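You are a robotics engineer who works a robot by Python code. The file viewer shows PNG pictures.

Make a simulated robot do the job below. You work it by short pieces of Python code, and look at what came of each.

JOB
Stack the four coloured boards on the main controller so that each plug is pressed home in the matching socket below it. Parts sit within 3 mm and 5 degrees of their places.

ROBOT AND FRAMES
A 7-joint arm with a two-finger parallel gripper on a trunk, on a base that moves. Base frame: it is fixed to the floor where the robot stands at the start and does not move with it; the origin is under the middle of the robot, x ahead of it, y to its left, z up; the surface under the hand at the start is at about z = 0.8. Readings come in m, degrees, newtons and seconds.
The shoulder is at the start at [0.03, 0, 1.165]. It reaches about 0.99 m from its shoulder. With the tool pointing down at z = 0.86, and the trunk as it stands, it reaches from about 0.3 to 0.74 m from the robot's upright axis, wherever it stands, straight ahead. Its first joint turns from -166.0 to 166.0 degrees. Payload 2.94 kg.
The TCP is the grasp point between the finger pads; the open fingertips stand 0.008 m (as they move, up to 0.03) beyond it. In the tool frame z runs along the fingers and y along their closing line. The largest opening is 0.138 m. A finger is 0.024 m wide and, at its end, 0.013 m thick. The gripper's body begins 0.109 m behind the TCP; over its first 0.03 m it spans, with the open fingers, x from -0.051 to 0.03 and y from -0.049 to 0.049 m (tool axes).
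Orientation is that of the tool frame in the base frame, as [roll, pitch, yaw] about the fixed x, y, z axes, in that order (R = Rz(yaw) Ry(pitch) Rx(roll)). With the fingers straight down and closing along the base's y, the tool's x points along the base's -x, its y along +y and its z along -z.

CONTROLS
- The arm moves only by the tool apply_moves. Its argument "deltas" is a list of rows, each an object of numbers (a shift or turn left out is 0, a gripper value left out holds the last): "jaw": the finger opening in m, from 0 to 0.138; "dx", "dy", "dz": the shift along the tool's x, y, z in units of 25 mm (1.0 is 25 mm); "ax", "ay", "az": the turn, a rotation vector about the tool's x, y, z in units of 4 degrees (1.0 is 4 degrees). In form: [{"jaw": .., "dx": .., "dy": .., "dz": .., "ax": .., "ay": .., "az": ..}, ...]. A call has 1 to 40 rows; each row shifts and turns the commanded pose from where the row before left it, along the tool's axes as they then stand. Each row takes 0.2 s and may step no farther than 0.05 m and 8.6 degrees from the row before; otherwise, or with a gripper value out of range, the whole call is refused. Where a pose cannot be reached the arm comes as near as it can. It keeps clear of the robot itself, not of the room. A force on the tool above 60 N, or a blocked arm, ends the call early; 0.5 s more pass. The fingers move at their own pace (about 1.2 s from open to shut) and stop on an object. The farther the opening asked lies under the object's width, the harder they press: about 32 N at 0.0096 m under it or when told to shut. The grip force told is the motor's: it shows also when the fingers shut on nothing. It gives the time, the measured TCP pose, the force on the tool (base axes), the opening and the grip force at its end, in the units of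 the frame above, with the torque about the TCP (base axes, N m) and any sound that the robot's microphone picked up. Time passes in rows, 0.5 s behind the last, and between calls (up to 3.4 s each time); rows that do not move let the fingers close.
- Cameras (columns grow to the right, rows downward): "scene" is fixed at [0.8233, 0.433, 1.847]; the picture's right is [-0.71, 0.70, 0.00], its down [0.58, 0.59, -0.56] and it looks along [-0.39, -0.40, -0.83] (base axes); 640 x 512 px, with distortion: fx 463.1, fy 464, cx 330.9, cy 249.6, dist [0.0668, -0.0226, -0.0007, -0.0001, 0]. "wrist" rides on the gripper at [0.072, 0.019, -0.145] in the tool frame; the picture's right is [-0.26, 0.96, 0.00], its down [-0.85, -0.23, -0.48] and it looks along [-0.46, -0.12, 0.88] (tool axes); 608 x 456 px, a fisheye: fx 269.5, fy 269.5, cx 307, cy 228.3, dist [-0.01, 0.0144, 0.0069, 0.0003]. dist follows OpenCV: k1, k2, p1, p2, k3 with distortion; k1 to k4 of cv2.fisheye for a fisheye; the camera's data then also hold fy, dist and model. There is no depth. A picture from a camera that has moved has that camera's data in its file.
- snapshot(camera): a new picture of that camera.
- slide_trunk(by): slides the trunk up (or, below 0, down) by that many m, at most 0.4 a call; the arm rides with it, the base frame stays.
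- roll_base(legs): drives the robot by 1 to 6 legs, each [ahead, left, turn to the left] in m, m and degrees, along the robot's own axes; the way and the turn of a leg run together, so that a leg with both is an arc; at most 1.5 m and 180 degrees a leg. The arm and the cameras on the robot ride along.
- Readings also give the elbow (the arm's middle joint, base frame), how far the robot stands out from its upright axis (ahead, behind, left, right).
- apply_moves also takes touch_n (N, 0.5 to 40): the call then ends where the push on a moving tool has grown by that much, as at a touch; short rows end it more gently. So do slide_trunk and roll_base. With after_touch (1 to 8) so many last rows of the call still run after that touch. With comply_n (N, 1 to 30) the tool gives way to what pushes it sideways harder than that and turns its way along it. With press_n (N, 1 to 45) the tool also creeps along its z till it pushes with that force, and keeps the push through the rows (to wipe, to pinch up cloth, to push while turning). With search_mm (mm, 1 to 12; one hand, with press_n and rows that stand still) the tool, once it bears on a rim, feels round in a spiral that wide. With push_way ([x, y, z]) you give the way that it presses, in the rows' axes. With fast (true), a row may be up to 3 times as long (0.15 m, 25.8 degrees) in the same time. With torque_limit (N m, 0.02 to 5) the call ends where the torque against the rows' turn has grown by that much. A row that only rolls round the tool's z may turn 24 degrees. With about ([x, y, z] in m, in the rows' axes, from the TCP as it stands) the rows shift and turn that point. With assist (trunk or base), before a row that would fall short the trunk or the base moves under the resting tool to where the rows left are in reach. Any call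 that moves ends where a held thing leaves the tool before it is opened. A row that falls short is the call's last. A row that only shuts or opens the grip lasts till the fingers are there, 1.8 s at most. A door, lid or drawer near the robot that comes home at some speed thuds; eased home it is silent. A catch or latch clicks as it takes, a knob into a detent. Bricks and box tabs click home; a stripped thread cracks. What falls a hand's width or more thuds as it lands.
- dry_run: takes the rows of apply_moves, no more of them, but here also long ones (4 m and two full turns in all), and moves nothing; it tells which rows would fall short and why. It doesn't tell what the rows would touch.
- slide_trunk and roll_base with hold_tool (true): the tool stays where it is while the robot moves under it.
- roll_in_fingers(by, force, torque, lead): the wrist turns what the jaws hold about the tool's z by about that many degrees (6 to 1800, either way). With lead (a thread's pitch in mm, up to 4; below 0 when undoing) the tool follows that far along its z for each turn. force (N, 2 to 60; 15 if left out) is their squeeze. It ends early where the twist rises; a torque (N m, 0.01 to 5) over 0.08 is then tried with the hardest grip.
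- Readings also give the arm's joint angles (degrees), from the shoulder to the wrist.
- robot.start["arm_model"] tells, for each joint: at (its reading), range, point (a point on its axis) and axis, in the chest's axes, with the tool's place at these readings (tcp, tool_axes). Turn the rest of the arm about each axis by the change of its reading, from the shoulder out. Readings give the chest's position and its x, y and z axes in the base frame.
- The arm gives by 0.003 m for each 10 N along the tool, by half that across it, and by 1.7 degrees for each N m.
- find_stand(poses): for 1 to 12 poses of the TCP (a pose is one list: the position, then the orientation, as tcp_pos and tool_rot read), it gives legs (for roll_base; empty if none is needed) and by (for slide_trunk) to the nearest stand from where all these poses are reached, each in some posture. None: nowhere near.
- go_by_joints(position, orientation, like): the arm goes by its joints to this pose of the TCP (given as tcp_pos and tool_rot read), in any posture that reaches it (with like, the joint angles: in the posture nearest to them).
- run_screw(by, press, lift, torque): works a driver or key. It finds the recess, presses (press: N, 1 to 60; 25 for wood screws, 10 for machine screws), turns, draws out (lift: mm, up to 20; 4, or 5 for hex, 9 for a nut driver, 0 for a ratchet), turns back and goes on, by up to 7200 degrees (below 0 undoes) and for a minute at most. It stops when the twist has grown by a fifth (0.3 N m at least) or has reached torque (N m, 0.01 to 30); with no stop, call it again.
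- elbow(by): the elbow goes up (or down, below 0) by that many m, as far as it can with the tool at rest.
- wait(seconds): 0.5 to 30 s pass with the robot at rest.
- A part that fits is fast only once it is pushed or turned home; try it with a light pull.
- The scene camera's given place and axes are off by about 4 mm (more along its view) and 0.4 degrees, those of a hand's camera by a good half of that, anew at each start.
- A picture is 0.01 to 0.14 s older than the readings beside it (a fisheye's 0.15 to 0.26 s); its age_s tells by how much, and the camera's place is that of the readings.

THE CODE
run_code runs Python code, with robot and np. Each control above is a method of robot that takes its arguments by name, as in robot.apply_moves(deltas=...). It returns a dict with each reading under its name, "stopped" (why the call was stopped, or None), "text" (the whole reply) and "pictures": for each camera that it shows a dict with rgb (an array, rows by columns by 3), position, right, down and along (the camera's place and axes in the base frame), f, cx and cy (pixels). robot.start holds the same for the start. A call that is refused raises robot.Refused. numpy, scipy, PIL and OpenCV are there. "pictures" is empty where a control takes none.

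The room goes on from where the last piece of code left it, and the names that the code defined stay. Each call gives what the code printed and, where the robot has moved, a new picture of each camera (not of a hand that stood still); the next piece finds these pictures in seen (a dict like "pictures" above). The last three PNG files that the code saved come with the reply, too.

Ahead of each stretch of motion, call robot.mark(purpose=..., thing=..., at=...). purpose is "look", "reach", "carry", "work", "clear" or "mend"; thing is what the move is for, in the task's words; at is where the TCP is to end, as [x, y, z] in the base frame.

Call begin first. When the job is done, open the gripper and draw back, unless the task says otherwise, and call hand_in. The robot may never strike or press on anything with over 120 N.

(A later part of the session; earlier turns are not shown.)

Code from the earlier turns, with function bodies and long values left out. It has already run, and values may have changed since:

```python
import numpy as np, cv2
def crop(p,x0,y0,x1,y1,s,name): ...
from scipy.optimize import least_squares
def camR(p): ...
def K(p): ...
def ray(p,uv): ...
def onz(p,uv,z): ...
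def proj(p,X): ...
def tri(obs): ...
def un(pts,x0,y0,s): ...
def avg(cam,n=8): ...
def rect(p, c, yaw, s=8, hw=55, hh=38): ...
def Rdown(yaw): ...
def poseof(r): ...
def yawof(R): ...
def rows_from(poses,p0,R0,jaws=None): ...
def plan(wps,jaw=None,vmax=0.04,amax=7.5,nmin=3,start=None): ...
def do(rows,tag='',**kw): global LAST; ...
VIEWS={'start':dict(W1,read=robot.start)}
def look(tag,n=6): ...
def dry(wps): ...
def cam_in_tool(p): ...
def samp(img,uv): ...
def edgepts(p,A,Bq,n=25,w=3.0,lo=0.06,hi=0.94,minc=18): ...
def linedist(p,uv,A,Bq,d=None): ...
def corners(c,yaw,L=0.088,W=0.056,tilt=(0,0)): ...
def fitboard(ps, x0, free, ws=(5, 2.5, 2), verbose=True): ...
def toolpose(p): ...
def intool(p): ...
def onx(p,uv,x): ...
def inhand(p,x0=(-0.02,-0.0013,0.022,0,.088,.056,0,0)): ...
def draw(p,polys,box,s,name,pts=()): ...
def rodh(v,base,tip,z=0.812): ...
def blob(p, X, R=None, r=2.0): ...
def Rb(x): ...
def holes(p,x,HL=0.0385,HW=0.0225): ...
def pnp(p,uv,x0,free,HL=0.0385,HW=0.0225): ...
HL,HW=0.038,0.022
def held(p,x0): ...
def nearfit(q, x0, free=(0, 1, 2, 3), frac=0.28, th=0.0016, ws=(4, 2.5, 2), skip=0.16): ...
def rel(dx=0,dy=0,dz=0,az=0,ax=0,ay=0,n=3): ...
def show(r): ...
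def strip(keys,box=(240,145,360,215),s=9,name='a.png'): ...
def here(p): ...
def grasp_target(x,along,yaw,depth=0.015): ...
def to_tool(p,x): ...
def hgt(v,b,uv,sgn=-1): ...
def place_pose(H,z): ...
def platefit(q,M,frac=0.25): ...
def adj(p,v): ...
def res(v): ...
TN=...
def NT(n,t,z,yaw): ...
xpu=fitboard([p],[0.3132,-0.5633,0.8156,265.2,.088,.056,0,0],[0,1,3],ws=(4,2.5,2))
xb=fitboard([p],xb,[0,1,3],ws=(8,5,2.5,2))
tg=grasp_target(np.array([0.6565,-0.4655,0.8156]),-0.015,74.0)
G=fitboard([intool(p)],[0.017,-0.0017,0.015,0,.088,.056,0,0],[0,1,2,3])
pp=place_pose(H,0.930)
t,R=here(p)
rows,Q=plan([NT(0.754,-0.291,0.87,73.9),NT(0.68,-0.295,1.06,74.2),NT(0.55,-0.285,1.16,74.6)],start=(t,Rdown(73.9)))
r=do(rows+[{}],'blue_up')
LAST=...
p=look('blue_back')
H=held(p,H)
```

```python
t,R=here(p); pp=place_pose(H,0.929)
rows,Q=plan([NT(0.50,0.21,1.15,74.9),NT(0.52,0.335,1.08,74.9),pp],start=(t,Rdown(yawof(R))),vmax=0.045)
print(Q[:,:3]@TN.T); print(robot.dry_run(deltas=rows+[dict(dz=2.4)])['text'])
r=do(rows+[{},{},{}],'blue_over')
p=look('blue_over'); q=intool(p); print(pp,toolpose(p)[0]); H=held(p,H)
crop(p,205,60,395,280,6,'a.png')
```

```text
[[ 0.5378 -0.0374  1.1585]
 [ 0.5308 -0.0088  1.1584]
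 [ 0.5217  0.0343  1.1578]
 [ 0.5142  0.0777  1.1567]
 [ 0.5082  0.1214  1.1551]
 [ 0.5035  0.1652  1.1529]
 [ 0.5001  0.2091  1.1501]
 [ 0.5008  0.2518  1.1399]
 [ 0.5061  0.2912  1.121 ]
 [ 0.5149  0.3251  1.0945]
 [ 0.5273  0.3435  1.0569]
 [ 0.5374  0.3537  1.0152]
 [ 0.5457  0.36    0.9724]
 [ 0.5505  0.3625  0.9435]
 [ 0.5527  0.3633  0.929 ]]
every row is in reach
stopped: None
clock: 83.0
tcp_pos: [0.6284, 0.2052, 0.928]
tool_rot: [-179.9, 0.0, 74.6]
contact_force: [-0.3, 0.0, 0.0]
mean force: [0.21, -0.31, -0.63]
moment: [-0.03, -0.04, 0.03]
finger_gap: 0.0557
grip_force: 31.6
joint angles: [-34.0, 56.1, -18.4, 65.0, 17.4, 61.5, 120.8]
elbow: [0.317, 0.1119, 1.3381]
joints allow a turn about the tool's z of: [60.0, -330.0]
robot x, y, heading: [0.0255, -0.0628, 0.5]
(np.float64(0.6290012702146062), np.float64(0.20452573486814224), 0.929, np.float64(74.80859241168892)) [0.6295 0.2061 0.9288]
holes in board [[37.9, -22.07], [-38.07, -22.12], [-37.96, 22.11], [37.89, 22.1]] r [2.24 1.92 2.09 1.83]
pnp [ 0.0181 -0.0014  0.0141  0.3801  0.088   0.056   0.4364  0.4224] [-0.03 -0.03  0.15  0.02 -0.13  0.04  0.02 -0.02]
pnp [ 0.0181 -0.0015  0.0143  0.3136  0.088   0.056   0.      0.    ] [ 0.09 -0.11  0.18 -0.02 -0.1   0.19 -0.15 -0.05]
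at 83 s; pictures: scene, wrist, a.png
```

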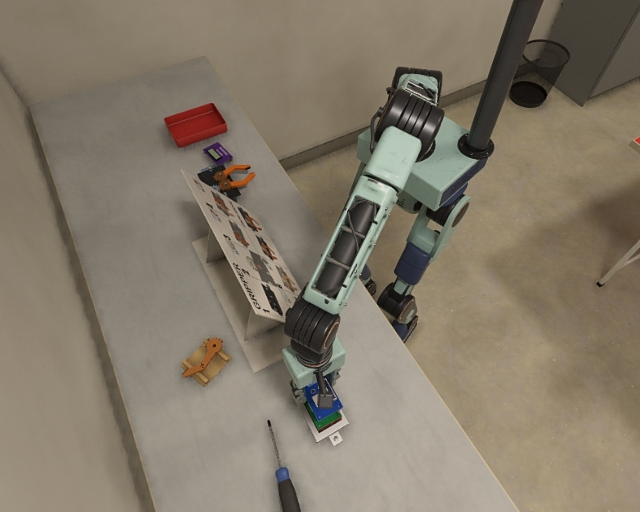

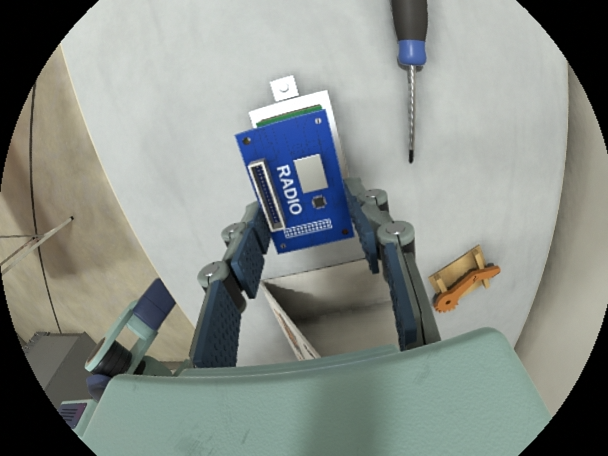

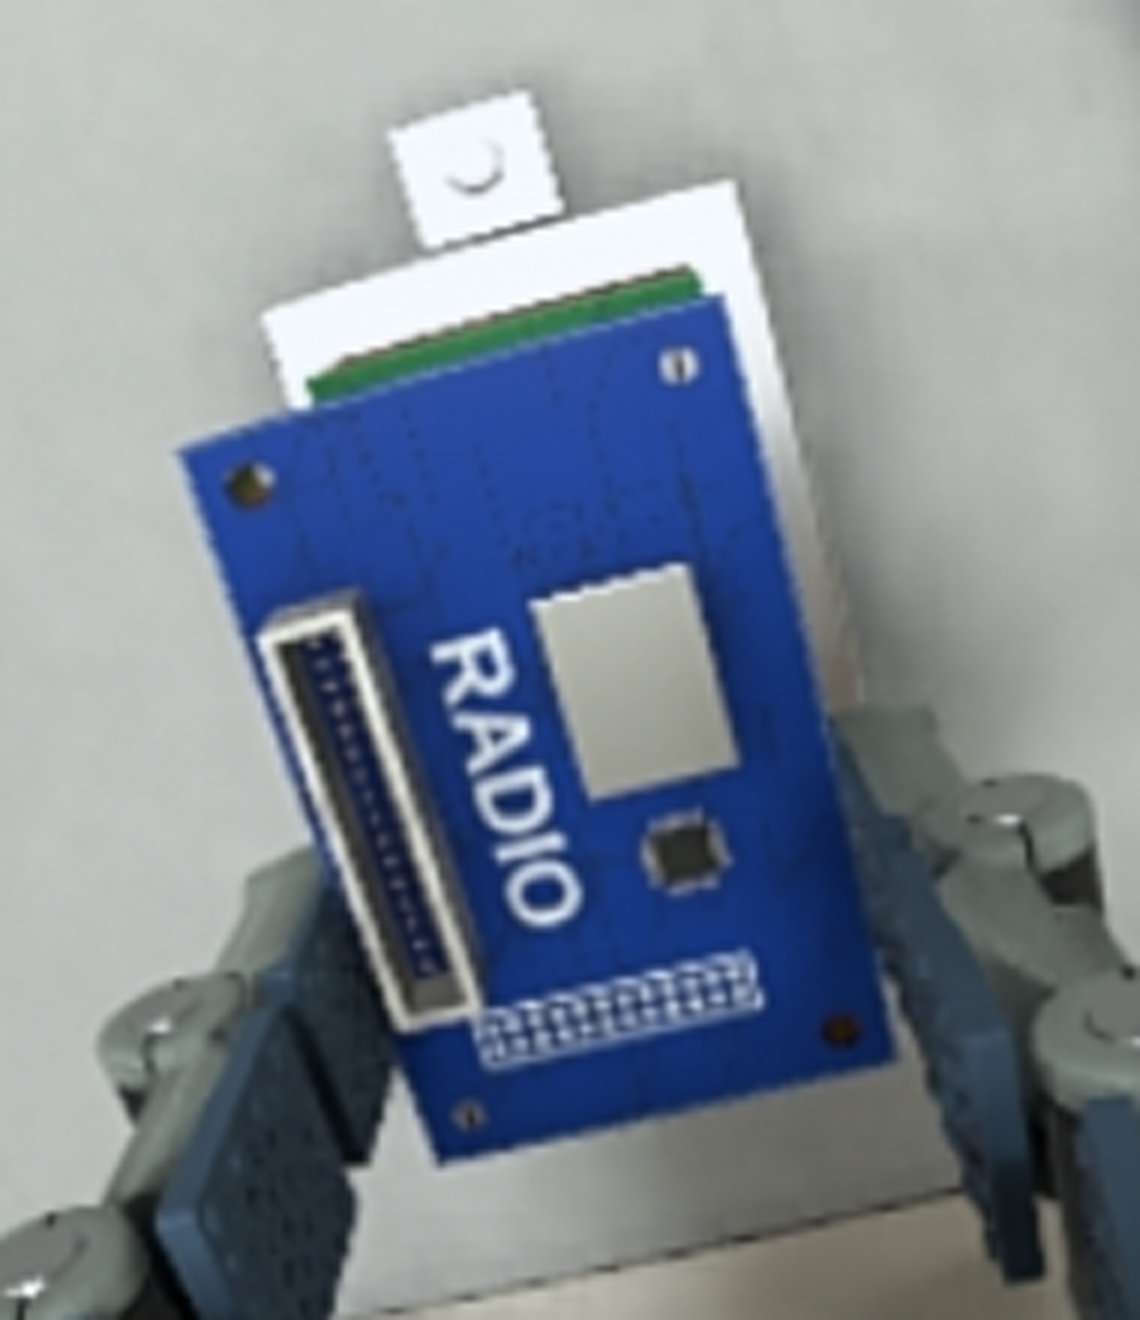

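```python
def nearfit2(q,x0,fl,fr,free=(0,1,2,3),th=0.0016,ws=(4,2.5,2),lo=0.02):
    x=np.array(x0,float); free=list(free)
    def segs(x):
        c=corners(x[:3],x[3],x[4],x[5],x[6:8]); dz=np.array([0,0,th])
        return [(c[3]+dz,c[0]+dz,0.03,0.97),(c[0],c[1],lo,fl),(c[3],c[2],lo,fr)]
    for w in ws:
        E=[edgepts(q,a,b,n=40,w=w,lo=l,hi=hi,minc=12) for a,b,l,hi in segs(x)]
        def res(v):
            y=x.copy(); y[free]=v; return np.concatenate([linedist(q,e,s[0],s[1]) for e,s in zip(E,segs(y)) if len(e)])
        o=least_squares(res,x[free],loss='cauchy',f_scale=0.3 if w<3 else 1,x_scale=np.array([1e-3,1e-3,1e-3,1,1e-3,1e-3,1,1])[free]); x[free]=o.x
    print('near',x,[len(e) for e in E],'inl',(np.abs(o.fun)<0.5).sum(),'med',np.median(np.abs(o.fun)).round(3)); return x
P_=nearfit2(q,H+[0.001,0,0.098,0,0.02,0.02,0,0],0.16,0.35); print('plate-held',(P_-H)[:3]*1000-[1.2,0.4,0],(P_-H)[3])
L_=nearfit2(q,H+[0,0,0.065,0,0,0,0,0],0.03,0.03,free=(0,1,3),th=0.031,lo=0.015); print('green-held',(L_-H)[:3]*1000,(L_-H)[3])
draw(q,[corners(H[:3]+[0,0,0.065],H[3]),corners(P_[:3],P_[3],.108,.076)],(230,80,345,160),10,'a.png')
```

```text
near [ 0.0189 -0.001   0.1124  0.3471  0.108   0.076   0.      0.    ] [40, 40, 40] inl 109 med 0.099
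plate-held [-0.3288  0.077  98.1059] 0.033548633537957506
near [ 0.0176 -0.0008  0.0793  0.3782  0.088   0.056   0.      0.    ] [40, 40, 40] inl 120 med 0.202
green-held [-0.4926  0.6548 65.    ] 0.0646840127592122
at 83 s; pictures: a.png
```

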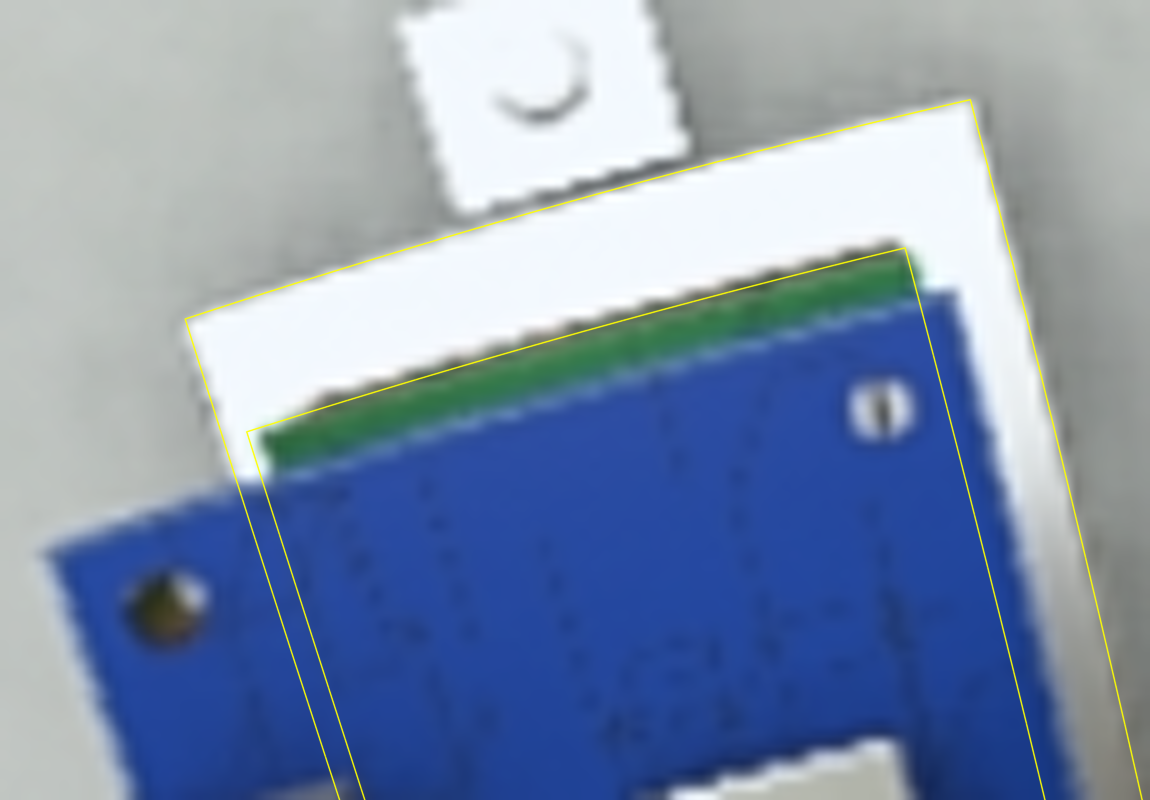

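```python
r=do(rel(-0.4,0.4,4,n=2)+[dict(dz=0.12)]*6+[dict(dz=0.2)]*4+[dict(dz=0.11)]*3+[{}],'blue_down',touch_n=5)
p=look('blue_down'); print(toolpose(p)[0])
crop(p,205,60,395,290,6,'a.png')
```

```text
stopped: None
clock: 86.4
tcp_pos: [0.629, 0.204, 0.8794]
tool_rot: [-180.0, -0.1, 74.7]
contact_force: [-1.3, 2.9, 2.3]
moment: [0.06, 0.02, -0.01]
finger_gap: 0.0557
grip_force: 31.5
joint angles: [-33.4, 60.3, -17.5, 65.4, 18.5, 56.8, 120.0]
elbow: [0.3299, 0.1146, 1.3139]
joints allow a turn about the tool's z of: [60.0, -330.0]
robot x, y, heading: [0.0255, -0.0628, 0.5]
[0.6296 0.2035 0.8789]
at 86 s; pictures: scene, wrist, a.png
```

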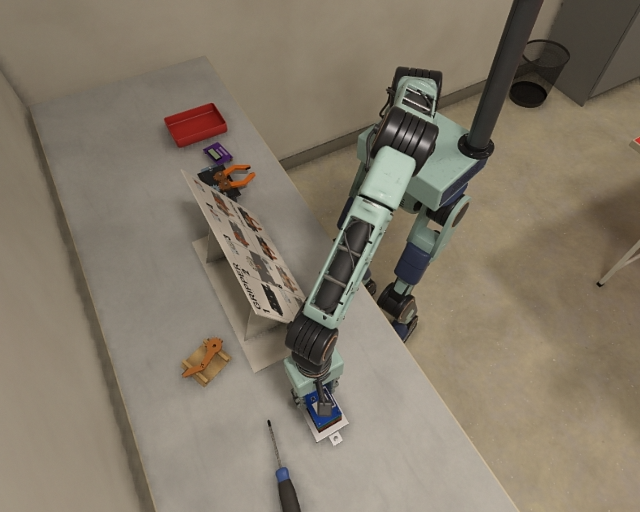

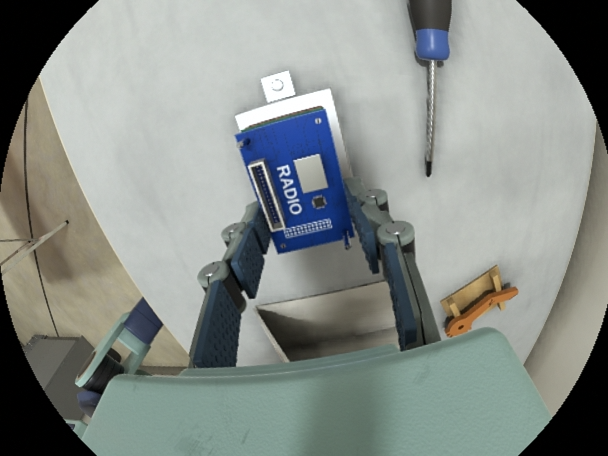

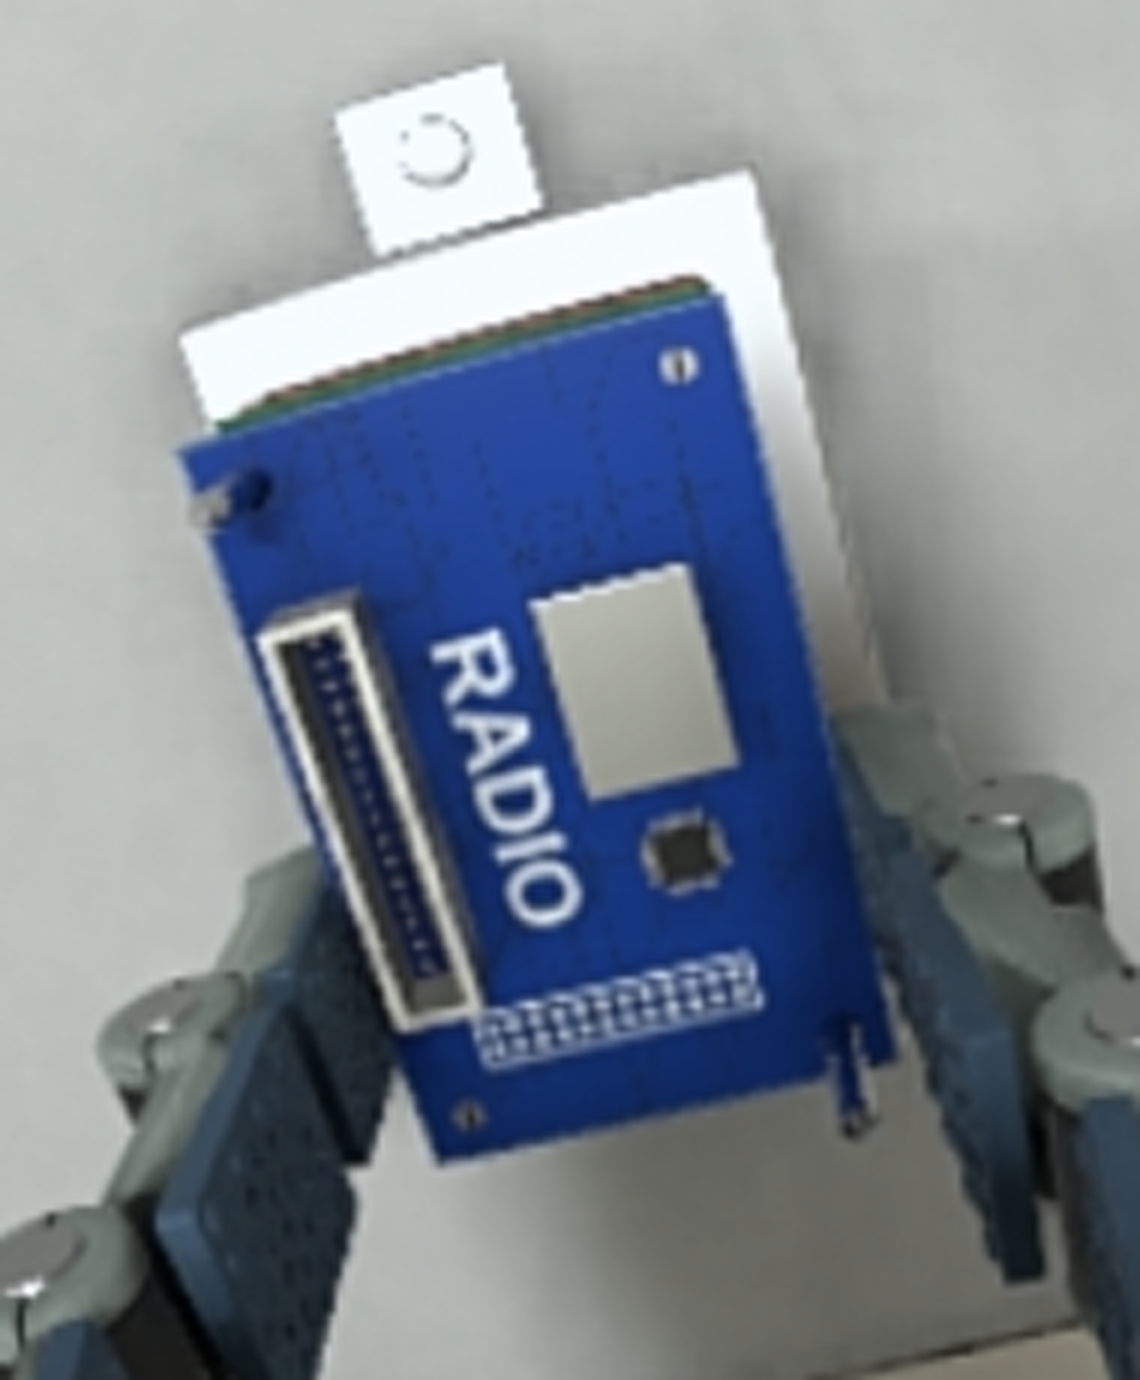

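```python
robot.mark(purpose='work',thing='blue board',at=[0.629,0.204,0.878])
r=do([{}]*9,'blue_press',press_n=28)
p=look('blue_press'); print(toolpose(p)[0])
if 'snap' in r['text']:
    r=do(rel(0.2,0,-11.5,n=4)+[{},{}],'blue_unload')
crop(p,205,60,395,290,6,'a.png')
```

```text
stopped: None
clock: 88.4
tcp_pos: [0.6286, 0.2037, 0.8761]
tool_rot: [179.9, -0.6, 74.8]
contact_force: [-6.1, 2.0, 27.3]
mean force: [-4.18, 1.74, 22.62]
moment: [0.04, 0.23, -0.04]
finger_gap: 0.0553
grip_force: 31.8
joint angles: [-33.2, 61.0, -17.4, 64.6, 18.7, 56.8, 119.9]
elbow: [0.3349, 0.1139, 1.3103]
joints allow a turn about the tool's z of: [60.0, -330.0]
robot x, y, heading: [0.0255, -0.0628, 0.5]
heard: snap
[0.6287 0.2033 0.878 ]
stopped: None
clock: 89.7
tcp_pos: [0.6286, 0.2038, 0.8762]
tool_rot: [-179.9, -0.3, 74.8]
contact_force: [-2.1, 2.6, 7.1]
mean force: [-3.29, 2.25, 7.76]
moment: [0.1, -0.01, -0.04]
finger_gap: 0.0553
grip_force: 31.6
joint angles: [-33.3, 60.6, -17.4, 65.3, 18.6, 56.6, 119.9]
elbow: [0.3335, 0.1154, 1.315]
joints allow a turn about the tool's z of: [60.0, -330.0]
robot x, y, heading: [0.0255, -0.0628, 0.5]
at 90 s; pictures: scene, wrist, a.png
```

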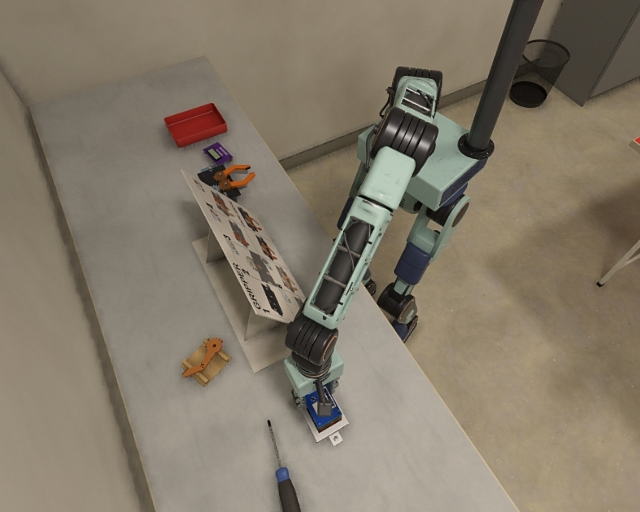

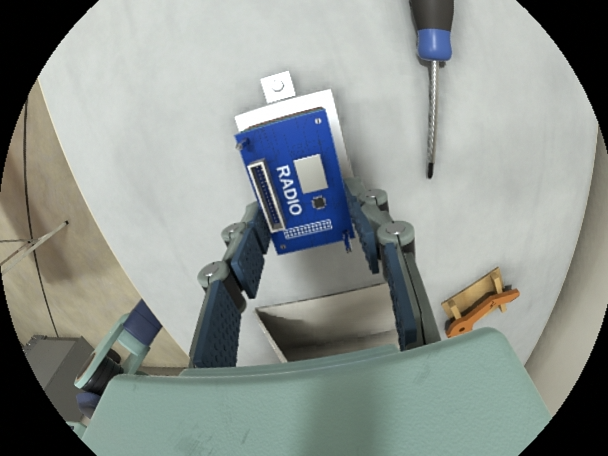

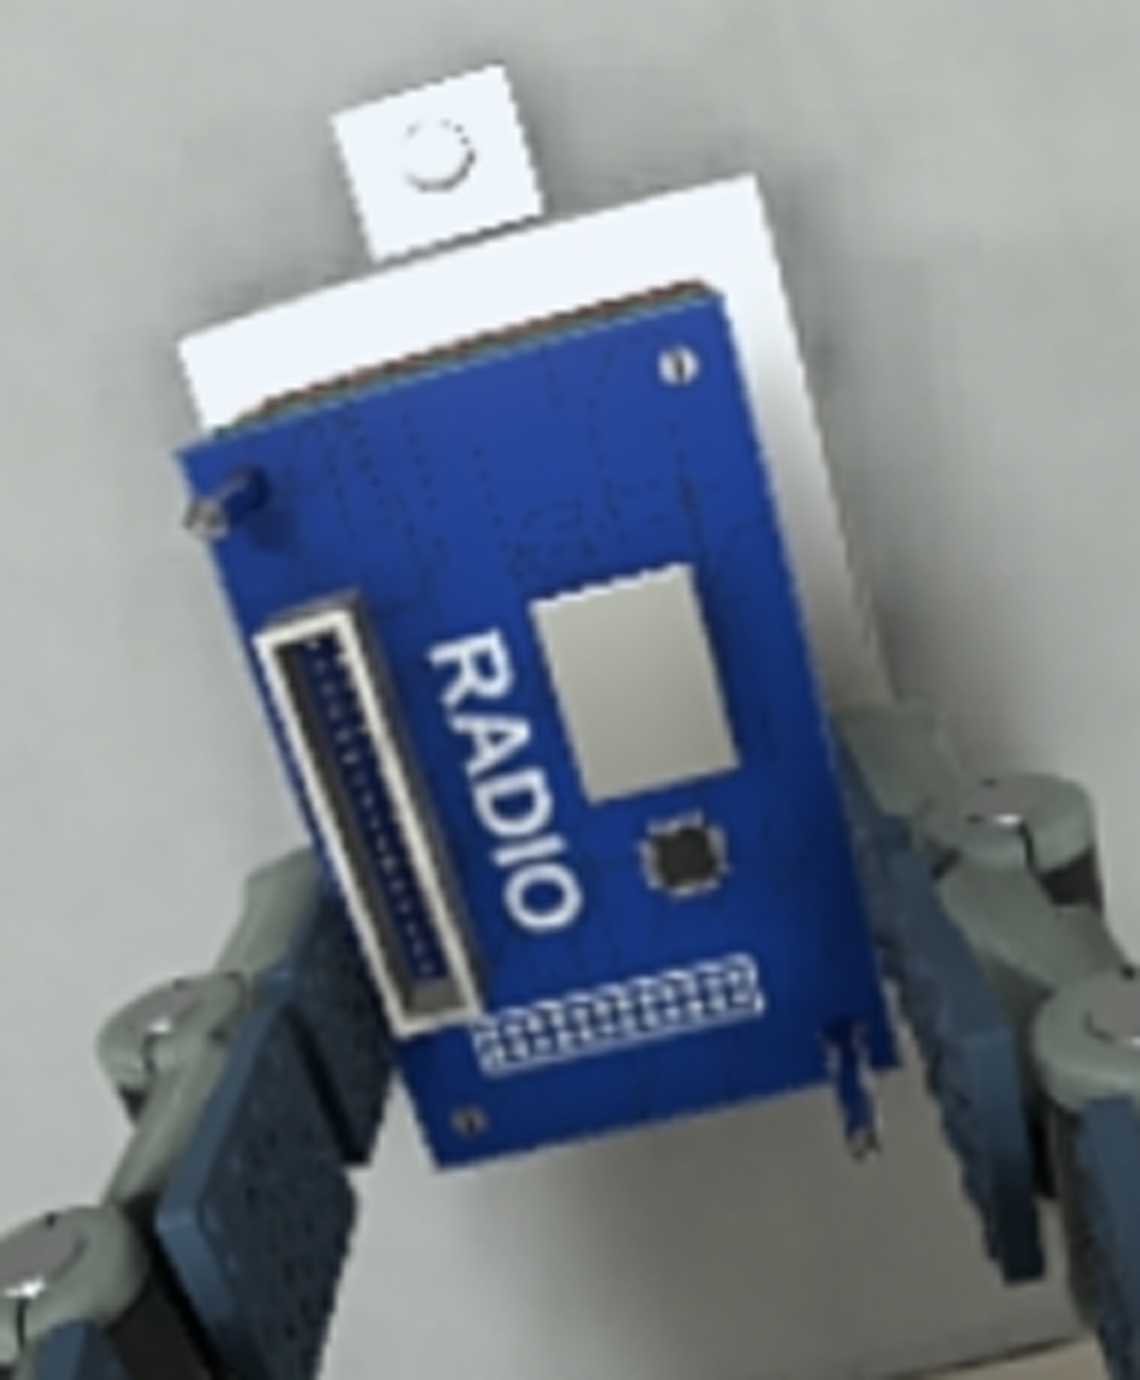

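```python
r=do(rel(0.2,-0.3,-5.9,n=3)+[{},{},{},{}],'blue_pull'); p=look('blue_pull')
```

```text
stopped: None
clock: 91.2
tcp_pos: [0.6286, 0.2039, 0.8762]
tool_rot: [-180.0, -0.2, 74.6]
contact_force: [1.7, 3.1, -5.3]
mean force: [1.3, 3.41, -5.6]
moment: [0.13, -0.06, -0.03]
finger_gap: 0.0553
grip_force: 32.2
joint angles: [-33.5, 60.3, -17.5, 65.6, 18.5, 56.6, 120.0]
elbow: [0.3285, 0.1127, 1.3148]
joints allow a turn about the tool's z of: [60.0, -330.0]
robot x, y, heading: [0.0255, -0.0628, 0.5]
at 91 s; pictures: scene, wrist
```

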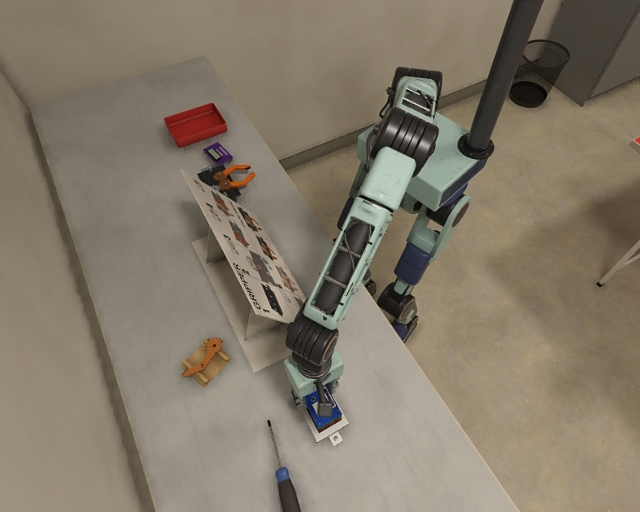

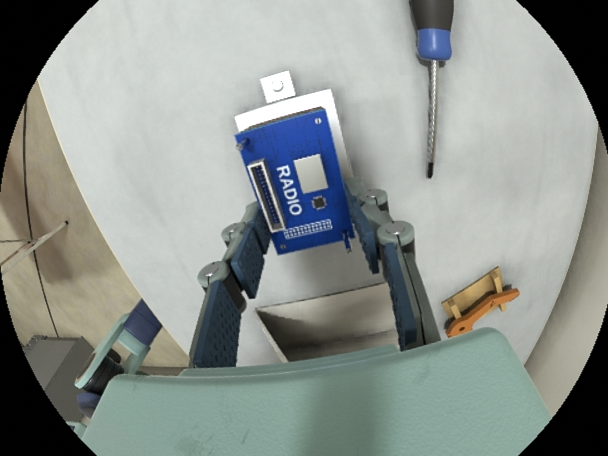

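```python
xpu=fitboard([VIEWS['blue_way2']],xpu,[0,1,3],ws=(5,3,2.5,2))
tg=grasp_target(xpu,0.003,85.2)
t,R=here(p); t[2]+=0.003
rows,Q=plan([(t[0],t[1],0.90,74.65),(t[0],t[1],0.925,74.65),NT(0.45,0.27,1.01,75.5),NT(0.43,0.0,1.03,79),NT(0.44,-0.30,1.01,83),NT(0.451,-0.44,0.95,85),(tg[0],tg[1],0.872,85.2)],start=(t,Rdown(74.65)),vmax=0.045)
print(Q[:,:3]@TN.T); print(robot.dry_run(deltas=rows+[dict(dz=1.7)])['text'])
robot.mark(purpose='clear',thing='blue board',at=[t[0],t[1],0.925])
do([dict(jaw=0.072)],'blue_open')
robot.mark(purpose='reach',thing='purple board',at=list(map(float,tg)))
r=do(rows+[{},{},{}],'purple_pre')
p=look('purple_pre'); print(toolpose(p)[0])
G=fitboard([intool(p)],to_tool(p,xpu),[0,1,2,3],ws=(8,5,2.5,2)); G=held(p,G)
crop(p,205,70,405,290,5,'a.png')
```

```text
fit [  0.3158  -0.5665   0.8156 264.9656   0.088    0.056    0.       0.    ] n 98 inl 95 med 0.215
[[ 0.5531  0.3625  0.8945]
 [ 0.5531  0.3625  0.9244]
 [ 0.5336  0.3485  0.9602]
 [ 0.5032  0.3251  0.983 ]
 [ 0.4722  0.2976  0.9999]
 [ 0.4468  0.2631  1.0114]
 [ 0.4353  0.2205  1.0179]
 [ 0.4306  0.1763  1.0224]
 [ 0.4291  0.1318  1.0257]
 [ 0.4293  0.0871  1.028 ]
 [ 0.4299  0.0424  1.0295]
 [ 0.43   -0.0023  1.03  ]
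 [ 0.4299 -0.047   1.0295]
 [ 0.4305 -0.0917  1.028 ]
 [ 0.4318 -0.1363  1.0256]
 [ 0.4336 -0.1809  1.0225]
 [ 0.4357 -0.2254  1.0185]
 [ 0.4382 -0.2698  1.0137]
 [ 0.4409 -0.314   1.0078]
 [ 0.4435 -0.3573  0.997 ]
 [ 0.4465 -0.3988  0.9808]
 [ 0.4502 -0.4354  0.9558]
 [ 0.454  -0.4546  0.916 ]
 [ 0.4553 -0.4605  0.8868]
 [ 0.4556 -0.4618  0.872 ]]
every row is in reach
stopped: None
clock: 92.8
tcp_pos: [0.6286, 0.2039, 0.8763]
tool_rot: [179.9, -0.2, 74.6]
contact_force: [-0.4, -0.3, -0.2]
mean force: [-0.21, 0.15, 0.5]
moment: [-0.02, 0.02, 0.0]
finger_gap: 0.0721
grip_force: 0.0
joint angles: [-33.4, 60.5, -17.5, 65.4, 18.5, 56.6, 120.1]
elbow: [0.3305, 0.114, 1.3127]
joints allow a turn about the tool's z of: [60.0, -330.0]
robot x, y, heading: [0.0255, -0.0628, 0.5]
stopped: None
clock: 98.5
tcp_pos: [0.3179, -0.5663, 0.8774]
tool_rot: [-179.9, -0.1, 85.3]
contact_force: [-0.3, 0.1, -0.1]
mean force: [0.16, -0.29, -0.41]
moment: [0.01, -0.03, -0.03]
finger_gap: 0.0721
grip_force: 0.0
joint angles: [44.6, 53.8, -27.8, 84.2, 29.6, 49.5, 13.0]
elbow: [0.2655, -0.2887, 1.3521]
joints allow a turn about the tool's z of: [180.0, -240.0]
robot x, y, heading: [0.0255, -0.0628, 0.5]
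[ 0.3201 -0.568   0.8786]
fit [ 0.0037 -0.0025  0.0634  0.3588  0.088   0.056   0.      0.    ] n 98 inl 89 med 0.185
holes in board [[38.22, -22.37], [-38.49, -22.21], [-38.51, 22.3], [38.27, 22.31]] r [2.15 2.02 2.09 1.89]
pnp [ 0.0044 -0.0022  0.0607  0.3587  0.088   0.056   0.002   0.586 ] [-0.01 -0.03  0.01  0.01  0.   -0.01 -0.    0.03]
pnp [ 0.0043 -0.0022  0.0611  0.3176  0.088   0.056   0.      0.    ] [ 0.11 -0.09  0.03  0.07 -0.01  0.03 -0.12 -0.  ]
at 99 s; pictures: scene, wrist, a.png
```

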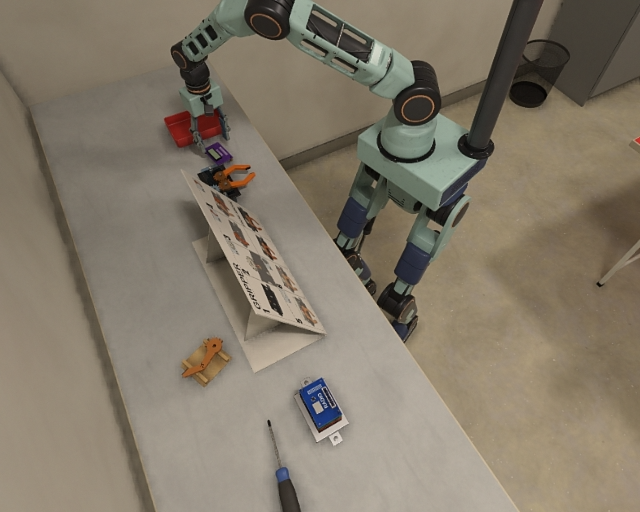

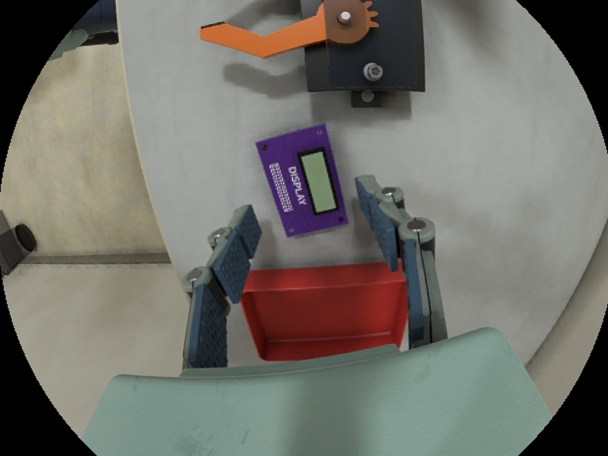

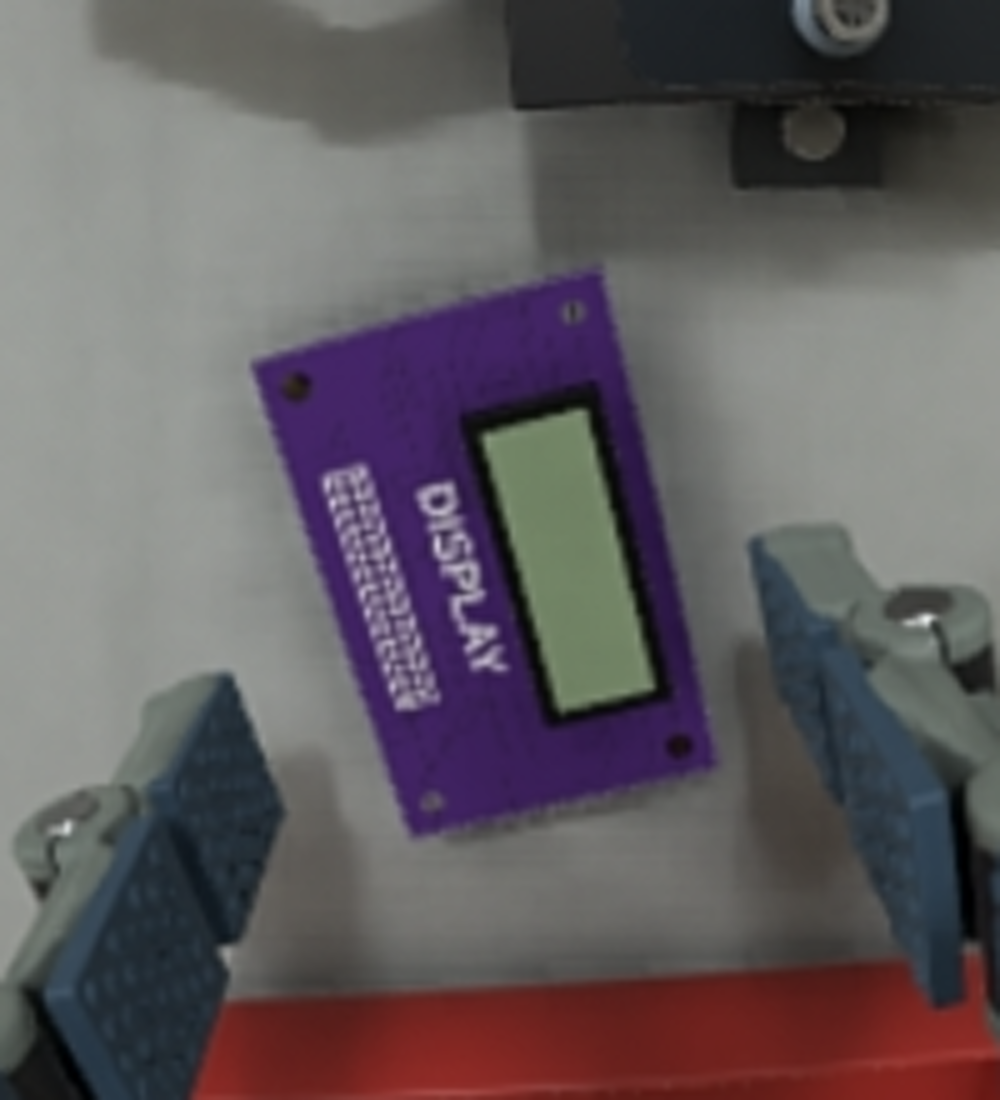

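```python
r=do(rel(4.0,-0.5,46.3,az=0.2,n=4)+[{},dict(jaw=0.044),{}],'purple_grip')
p=look('purple_grip'); print(toolpose(p)[0])
G=fitboard([intool(p)],[0.0,-0.0017,0.015,0,.088,.056,0,0],[0,1,2,3]); H=held(p,G)
crop(p,205,110,395,300,6,'a.png')
```

```text
stopped: None
clock: 100.6
tcp_pos: [0.3206, -0.564, 0.8304]
tool_rot: [-179.9, -0.1, 85.3]
contact_force: [1.6, -0.8, 1.1]
mean force: [-0.03, 0.0, 0.62]
moment: [0.02, 0.0, -0.01]
finger_gap: 0.0558
grip_force: 31.4
joint angles: [44.9, 58.5, -26.9, 84.2, 32.7, 45.3, 11.2]
elbow: [0.2714, -0.2973, 1.3281]
joints allow a turn about the tool's z of: [180.0, -240.0]
robot x, y, heading: [0.0255, -0.0628, 0.5]
[ 0.3196 -0.5633  0.8311]
fit [-0.0012 -0.0019  0.0166 -0.2227  0.088   0.056   0.      0.    ] n 80 inl 67 med 0.189
holes in board [[39.02, -22.26], [-38.2, -22.52], [-38.26, 22.29], [38.8, 22.52]] r [2.15 1.99 2.04 1.83]
pnp [ 0.0003 -0.0015  0.0139  0.002   0.088   0.056   0.15    0.2354] [ 0.    0.05  0.04 -0.02 -0.07  0.05  0.02 -0.07]
pnp [ 0.0003 -0.0016  0.0141 -0.0313  0.088   0.056   0.      0.    ] [ 0.08 -0.    0.07 -0.02 -0.06  0.12 -0.08 -0.08]
at 101 s; pictures: scene, wrist, a.png
```

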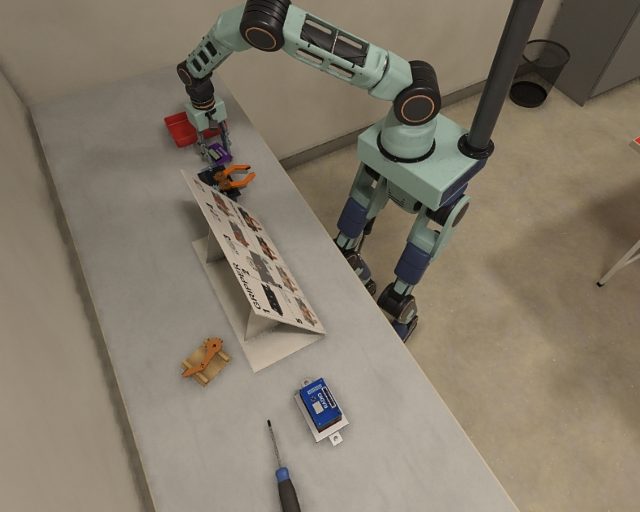

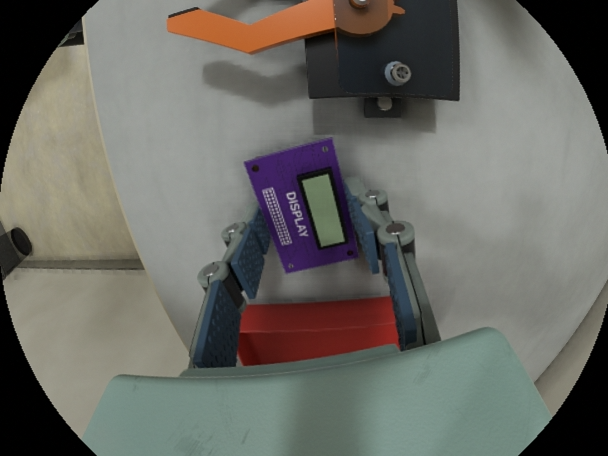

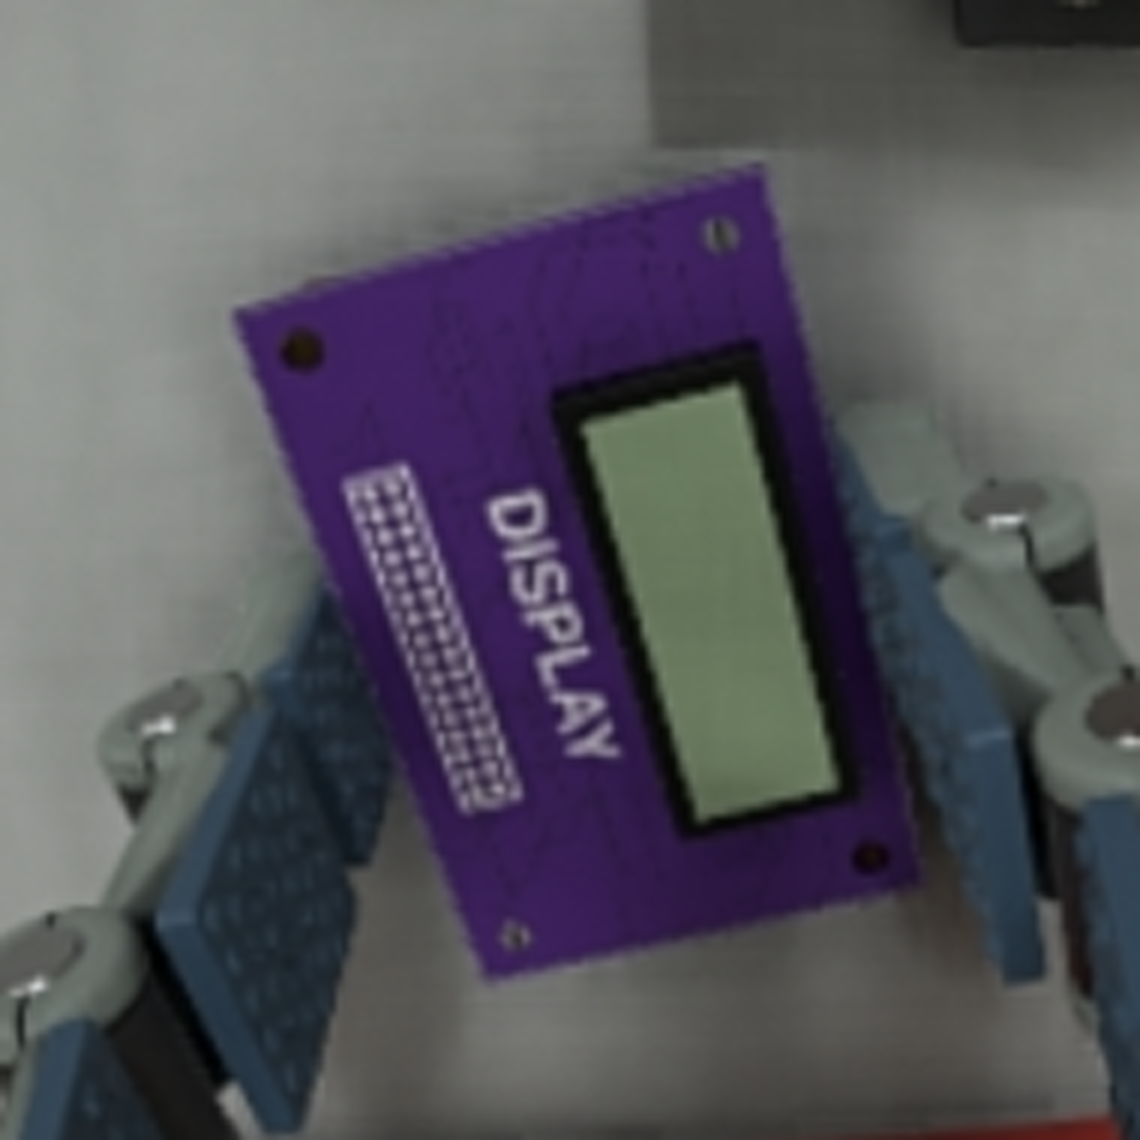

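```python
t,R=here(p); pp=place_pose(H,0.929)
robot.mark(purpose='carry',thing='purple board',at=[pp[0],pp[1],0.892])
rows,Q=plan([(t[0],t[1],0.885,85.3),NT(0.452,-0.44,0.96,85),NT(0.44,-0.30,1.015,83),NT(0.43,0.0,1.03,79),NT(0.45,0.27,1.015,75.5),NT(0.535,0.368,0.97,74.6),pp],start=(t,Rdown(85.3)),vmax=0.045)
print(robot.dry_run(deltas=rows)['text'])
r=do(rows+[{},{},{}],'purple_over')
p=look('purple_over'); q=intool(p); print(pp,toolpose(p)[0]); H=held(p,H)
dz=here(p)[0][2]-0.8775
P_=nearfit2(q,H+[0.002,0,dz+0.047,0,0.02,0.02,0,0],0.22,0.3,th=0,ws=(5,3,2,2)); print('plate-held',(P_-H)[:3]*1000-[1.8,0.35,0],(P_-H)[3])
L_=nearfit2(q,H+[0,0,dz,0,0,0,0,0],0.07,0.07,free=(0,1,3),th=0.045,lo=0.02); print('blue-held',(L_-H)[:3]*1000,(L_-H)[3])
print('screw',(blob(q,corners(L_[:3],L_[3],2*HL,2*HW)[3])[2]-corners(H[:3],H[3],2*HL,2*HW)[3])*1000)
c=corners(H[:3],H[3],2*HL,2*HW)[0]
draw(q,[corners(H[:3]+[0,0,dz],H[3]),corners(P_[:3],P_[3],.108,.076),[c,c+[0,0,dz]]],(240,100,345,180),11,'a.png')
```

```text
every row is in reach
stopped: None
clock: 106.5
tcp_pos: [0.6364, 0.2237, 0.9239]
tool_rot: [-179.9, 0.0, 74.6]
contact_force: [-0.5, 0.5, -0.1]
mean force: [0.26, -0.22, -0.75]
moment: [-0.03, 0.01, 0.02]
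finger_gap: 0.0558
grip_force: 32.0
joint angles: [-34.7, 59.4, -19.2, 59.3, 18.4, 64.0, 122.2]
elbow: [0.3264, 0.1189, 1.3197]
joints allow a turn about the tool's z of: [60.0, -330.0]
robot x, y, heading: [0.0255, -0.0628, 0.5]
(np.float64(0.6337394101104509), np.float64(0.22171561339859303), 0.929, np.float64(74.46867952335512)) [0.6381 0.2214 0.9246]
holes in board [[37.9, -21.95], [-38.12, -22.1], [-37.85, 21.95], [37.91, 22.04]] r [2.18 1.99 2.03 1.82]
pnp [ 0.0001 -0.0016  0.0143  0.0639  0.088   0.056   0.6237 -0.0009] [-0.    0.01  0.03 -0.   -0.03  0.01  0.01 -0.02]
pnp [ 0.0002 -0.0016  0.0143  0.0077  0.088   0.056   0.      0.    ] [-0.03 -0.05  0.07 -0.16  0.04  0.18 -0.06  0.03]
near [ 0.0002 -0.0047  0.1088  0.2039  0.108   0.076   0.      0.    ] [37, 35, 40] inl 103 med 0.09
plate-held [-1.7473 -3.4234 94.5178] 0.1961717615503491
near [-0.0017 -0.0048  0.061   0.2302  0.088   0.056   0.      0.    ] [40, 40, 40] inl 120 med 0.104
blue-held [-1.8821 -3.2087 46.753 ] 0.2224928929310328
screw [-1.7517 -2.7841 46.753 ]
at 107 s; pictures: scene, wrist, a.png
```

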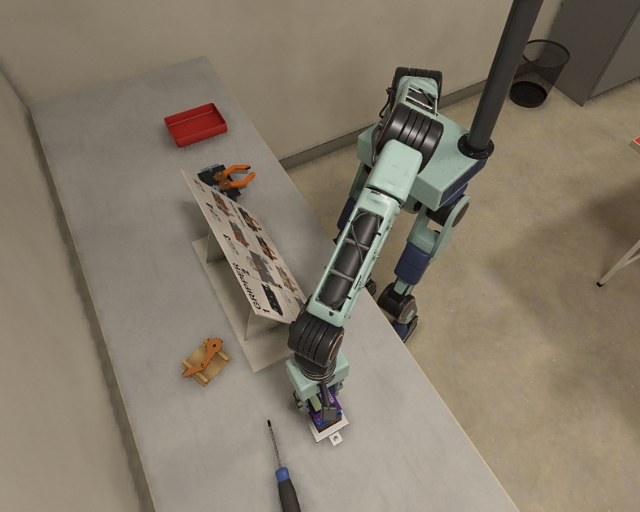

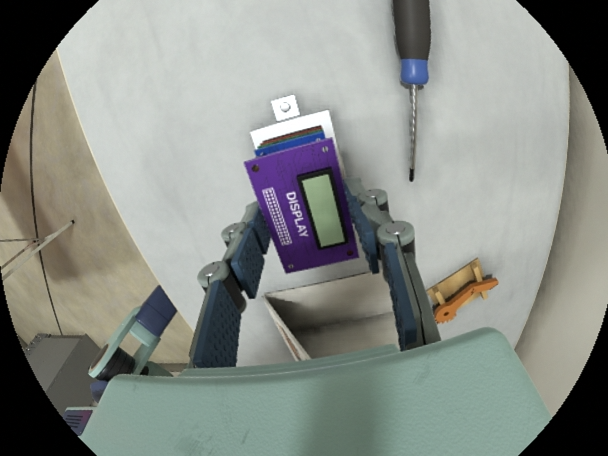

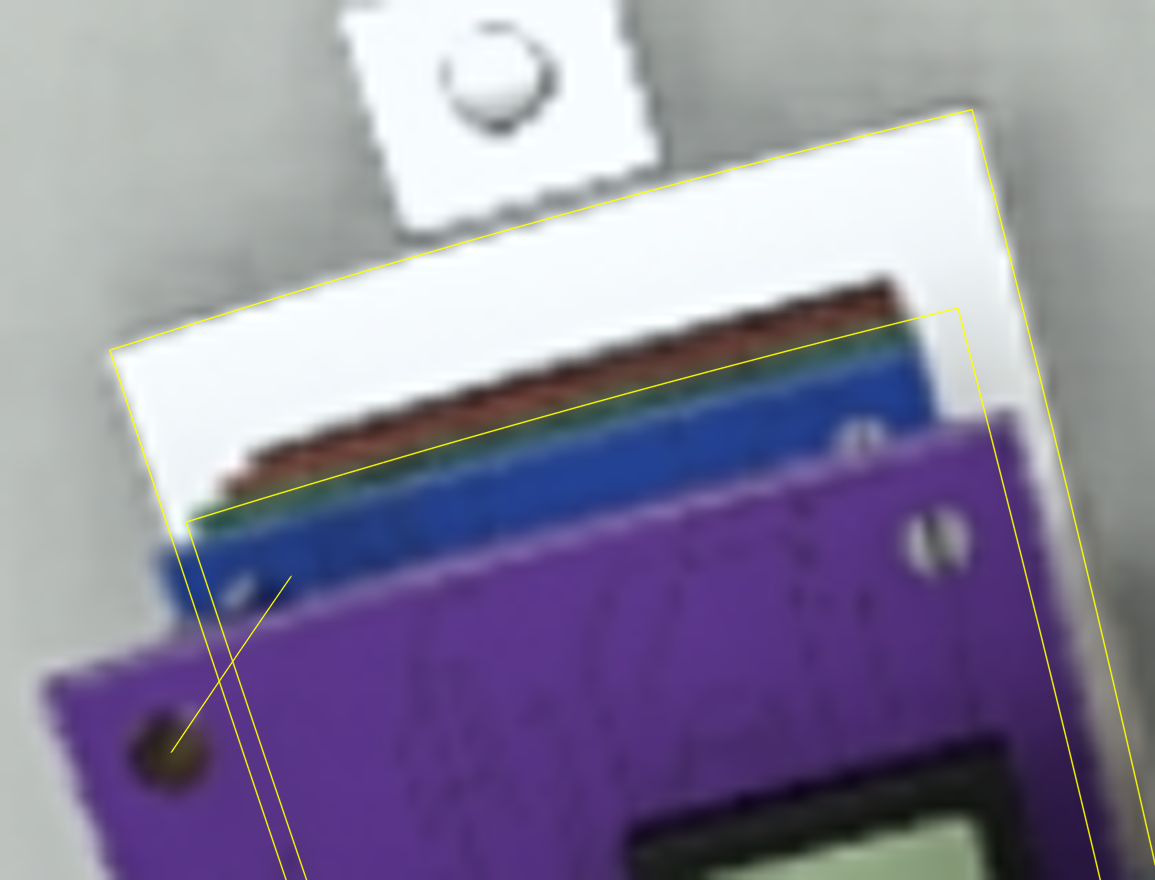

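```python
r=do(rel(-1.8,-3.1,1.5,az=0.2,n=3)+[{},{}],'purple_over2')
p=look('purple_over2'); q=intool(p); print(toolpose(p)[0])
dz=here(p)[0][2]-0.8775
P_=nearfit2(q,H+[0.002,0,dz+0.047,0,0.02,0.02,0,0],0.22,0.3,th=0,ws=(5,3,2,2)); print('plate-held',(P_-H)[:3]*1000-[1.8,0.35,0],(P_-H)[3])
L_=nearfit2(q,H+[0,0,dz,0,0,0,0,0],0.07,0.07,free=(0,1,3),th=0.045,lo=0.02); print('blue-held',(L_-H)[:3]*1000,(L_-H)[3])
draw(q,[corners(H[:3]+[0,0,dz],H[3]),[c,c+[0,0,dz]]],(240,100,345,180),11,'a.png')
```

```text
stopped: None
clock: 107.6
tcp_pos: [0.632, 0.2217, 0.9224]
tool_rot: [180.0, 0.0, 74.1]
contact_force: [0.2, -0.3, -0.5]
mean force: [0.29, 0.07, -0.32]
moment: [0.04, -0.01, 0.02]
finger_gap: 0.0558
grip_force: 31.7
joint angles: [-35.0, 58.8, -19.3, 60.9, 18.5, 63.1, 122.6]
elbow: [0.3222, 0.1175, 1.3209]
joints allow a turn about the tool's z of: [60.0, -330.0]
robot x, y, heading: [0.0255, -0.0628, 0.5]
[0.6343 0.2214 0.9228]
near [ 0.0022 -0.0012  0.1065 -0.3238  0.108   0.076   0.      0.    ] [34, 40, 40] inl 103 med 0.099
plate-held [ 0.2713  0.0154 92.2662] -0.3314746969068886
near [ 0.0003 -0.0012  0.0594 -0.1522  0.088   0.056   0.      0.    ] [40, 40, 40] inl 120 med 0.097
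blue-held [ 0.1878  0.3692 45.1026] -0.1598682556731601
at 108 s; pictures: scene, wrist, a.png
```

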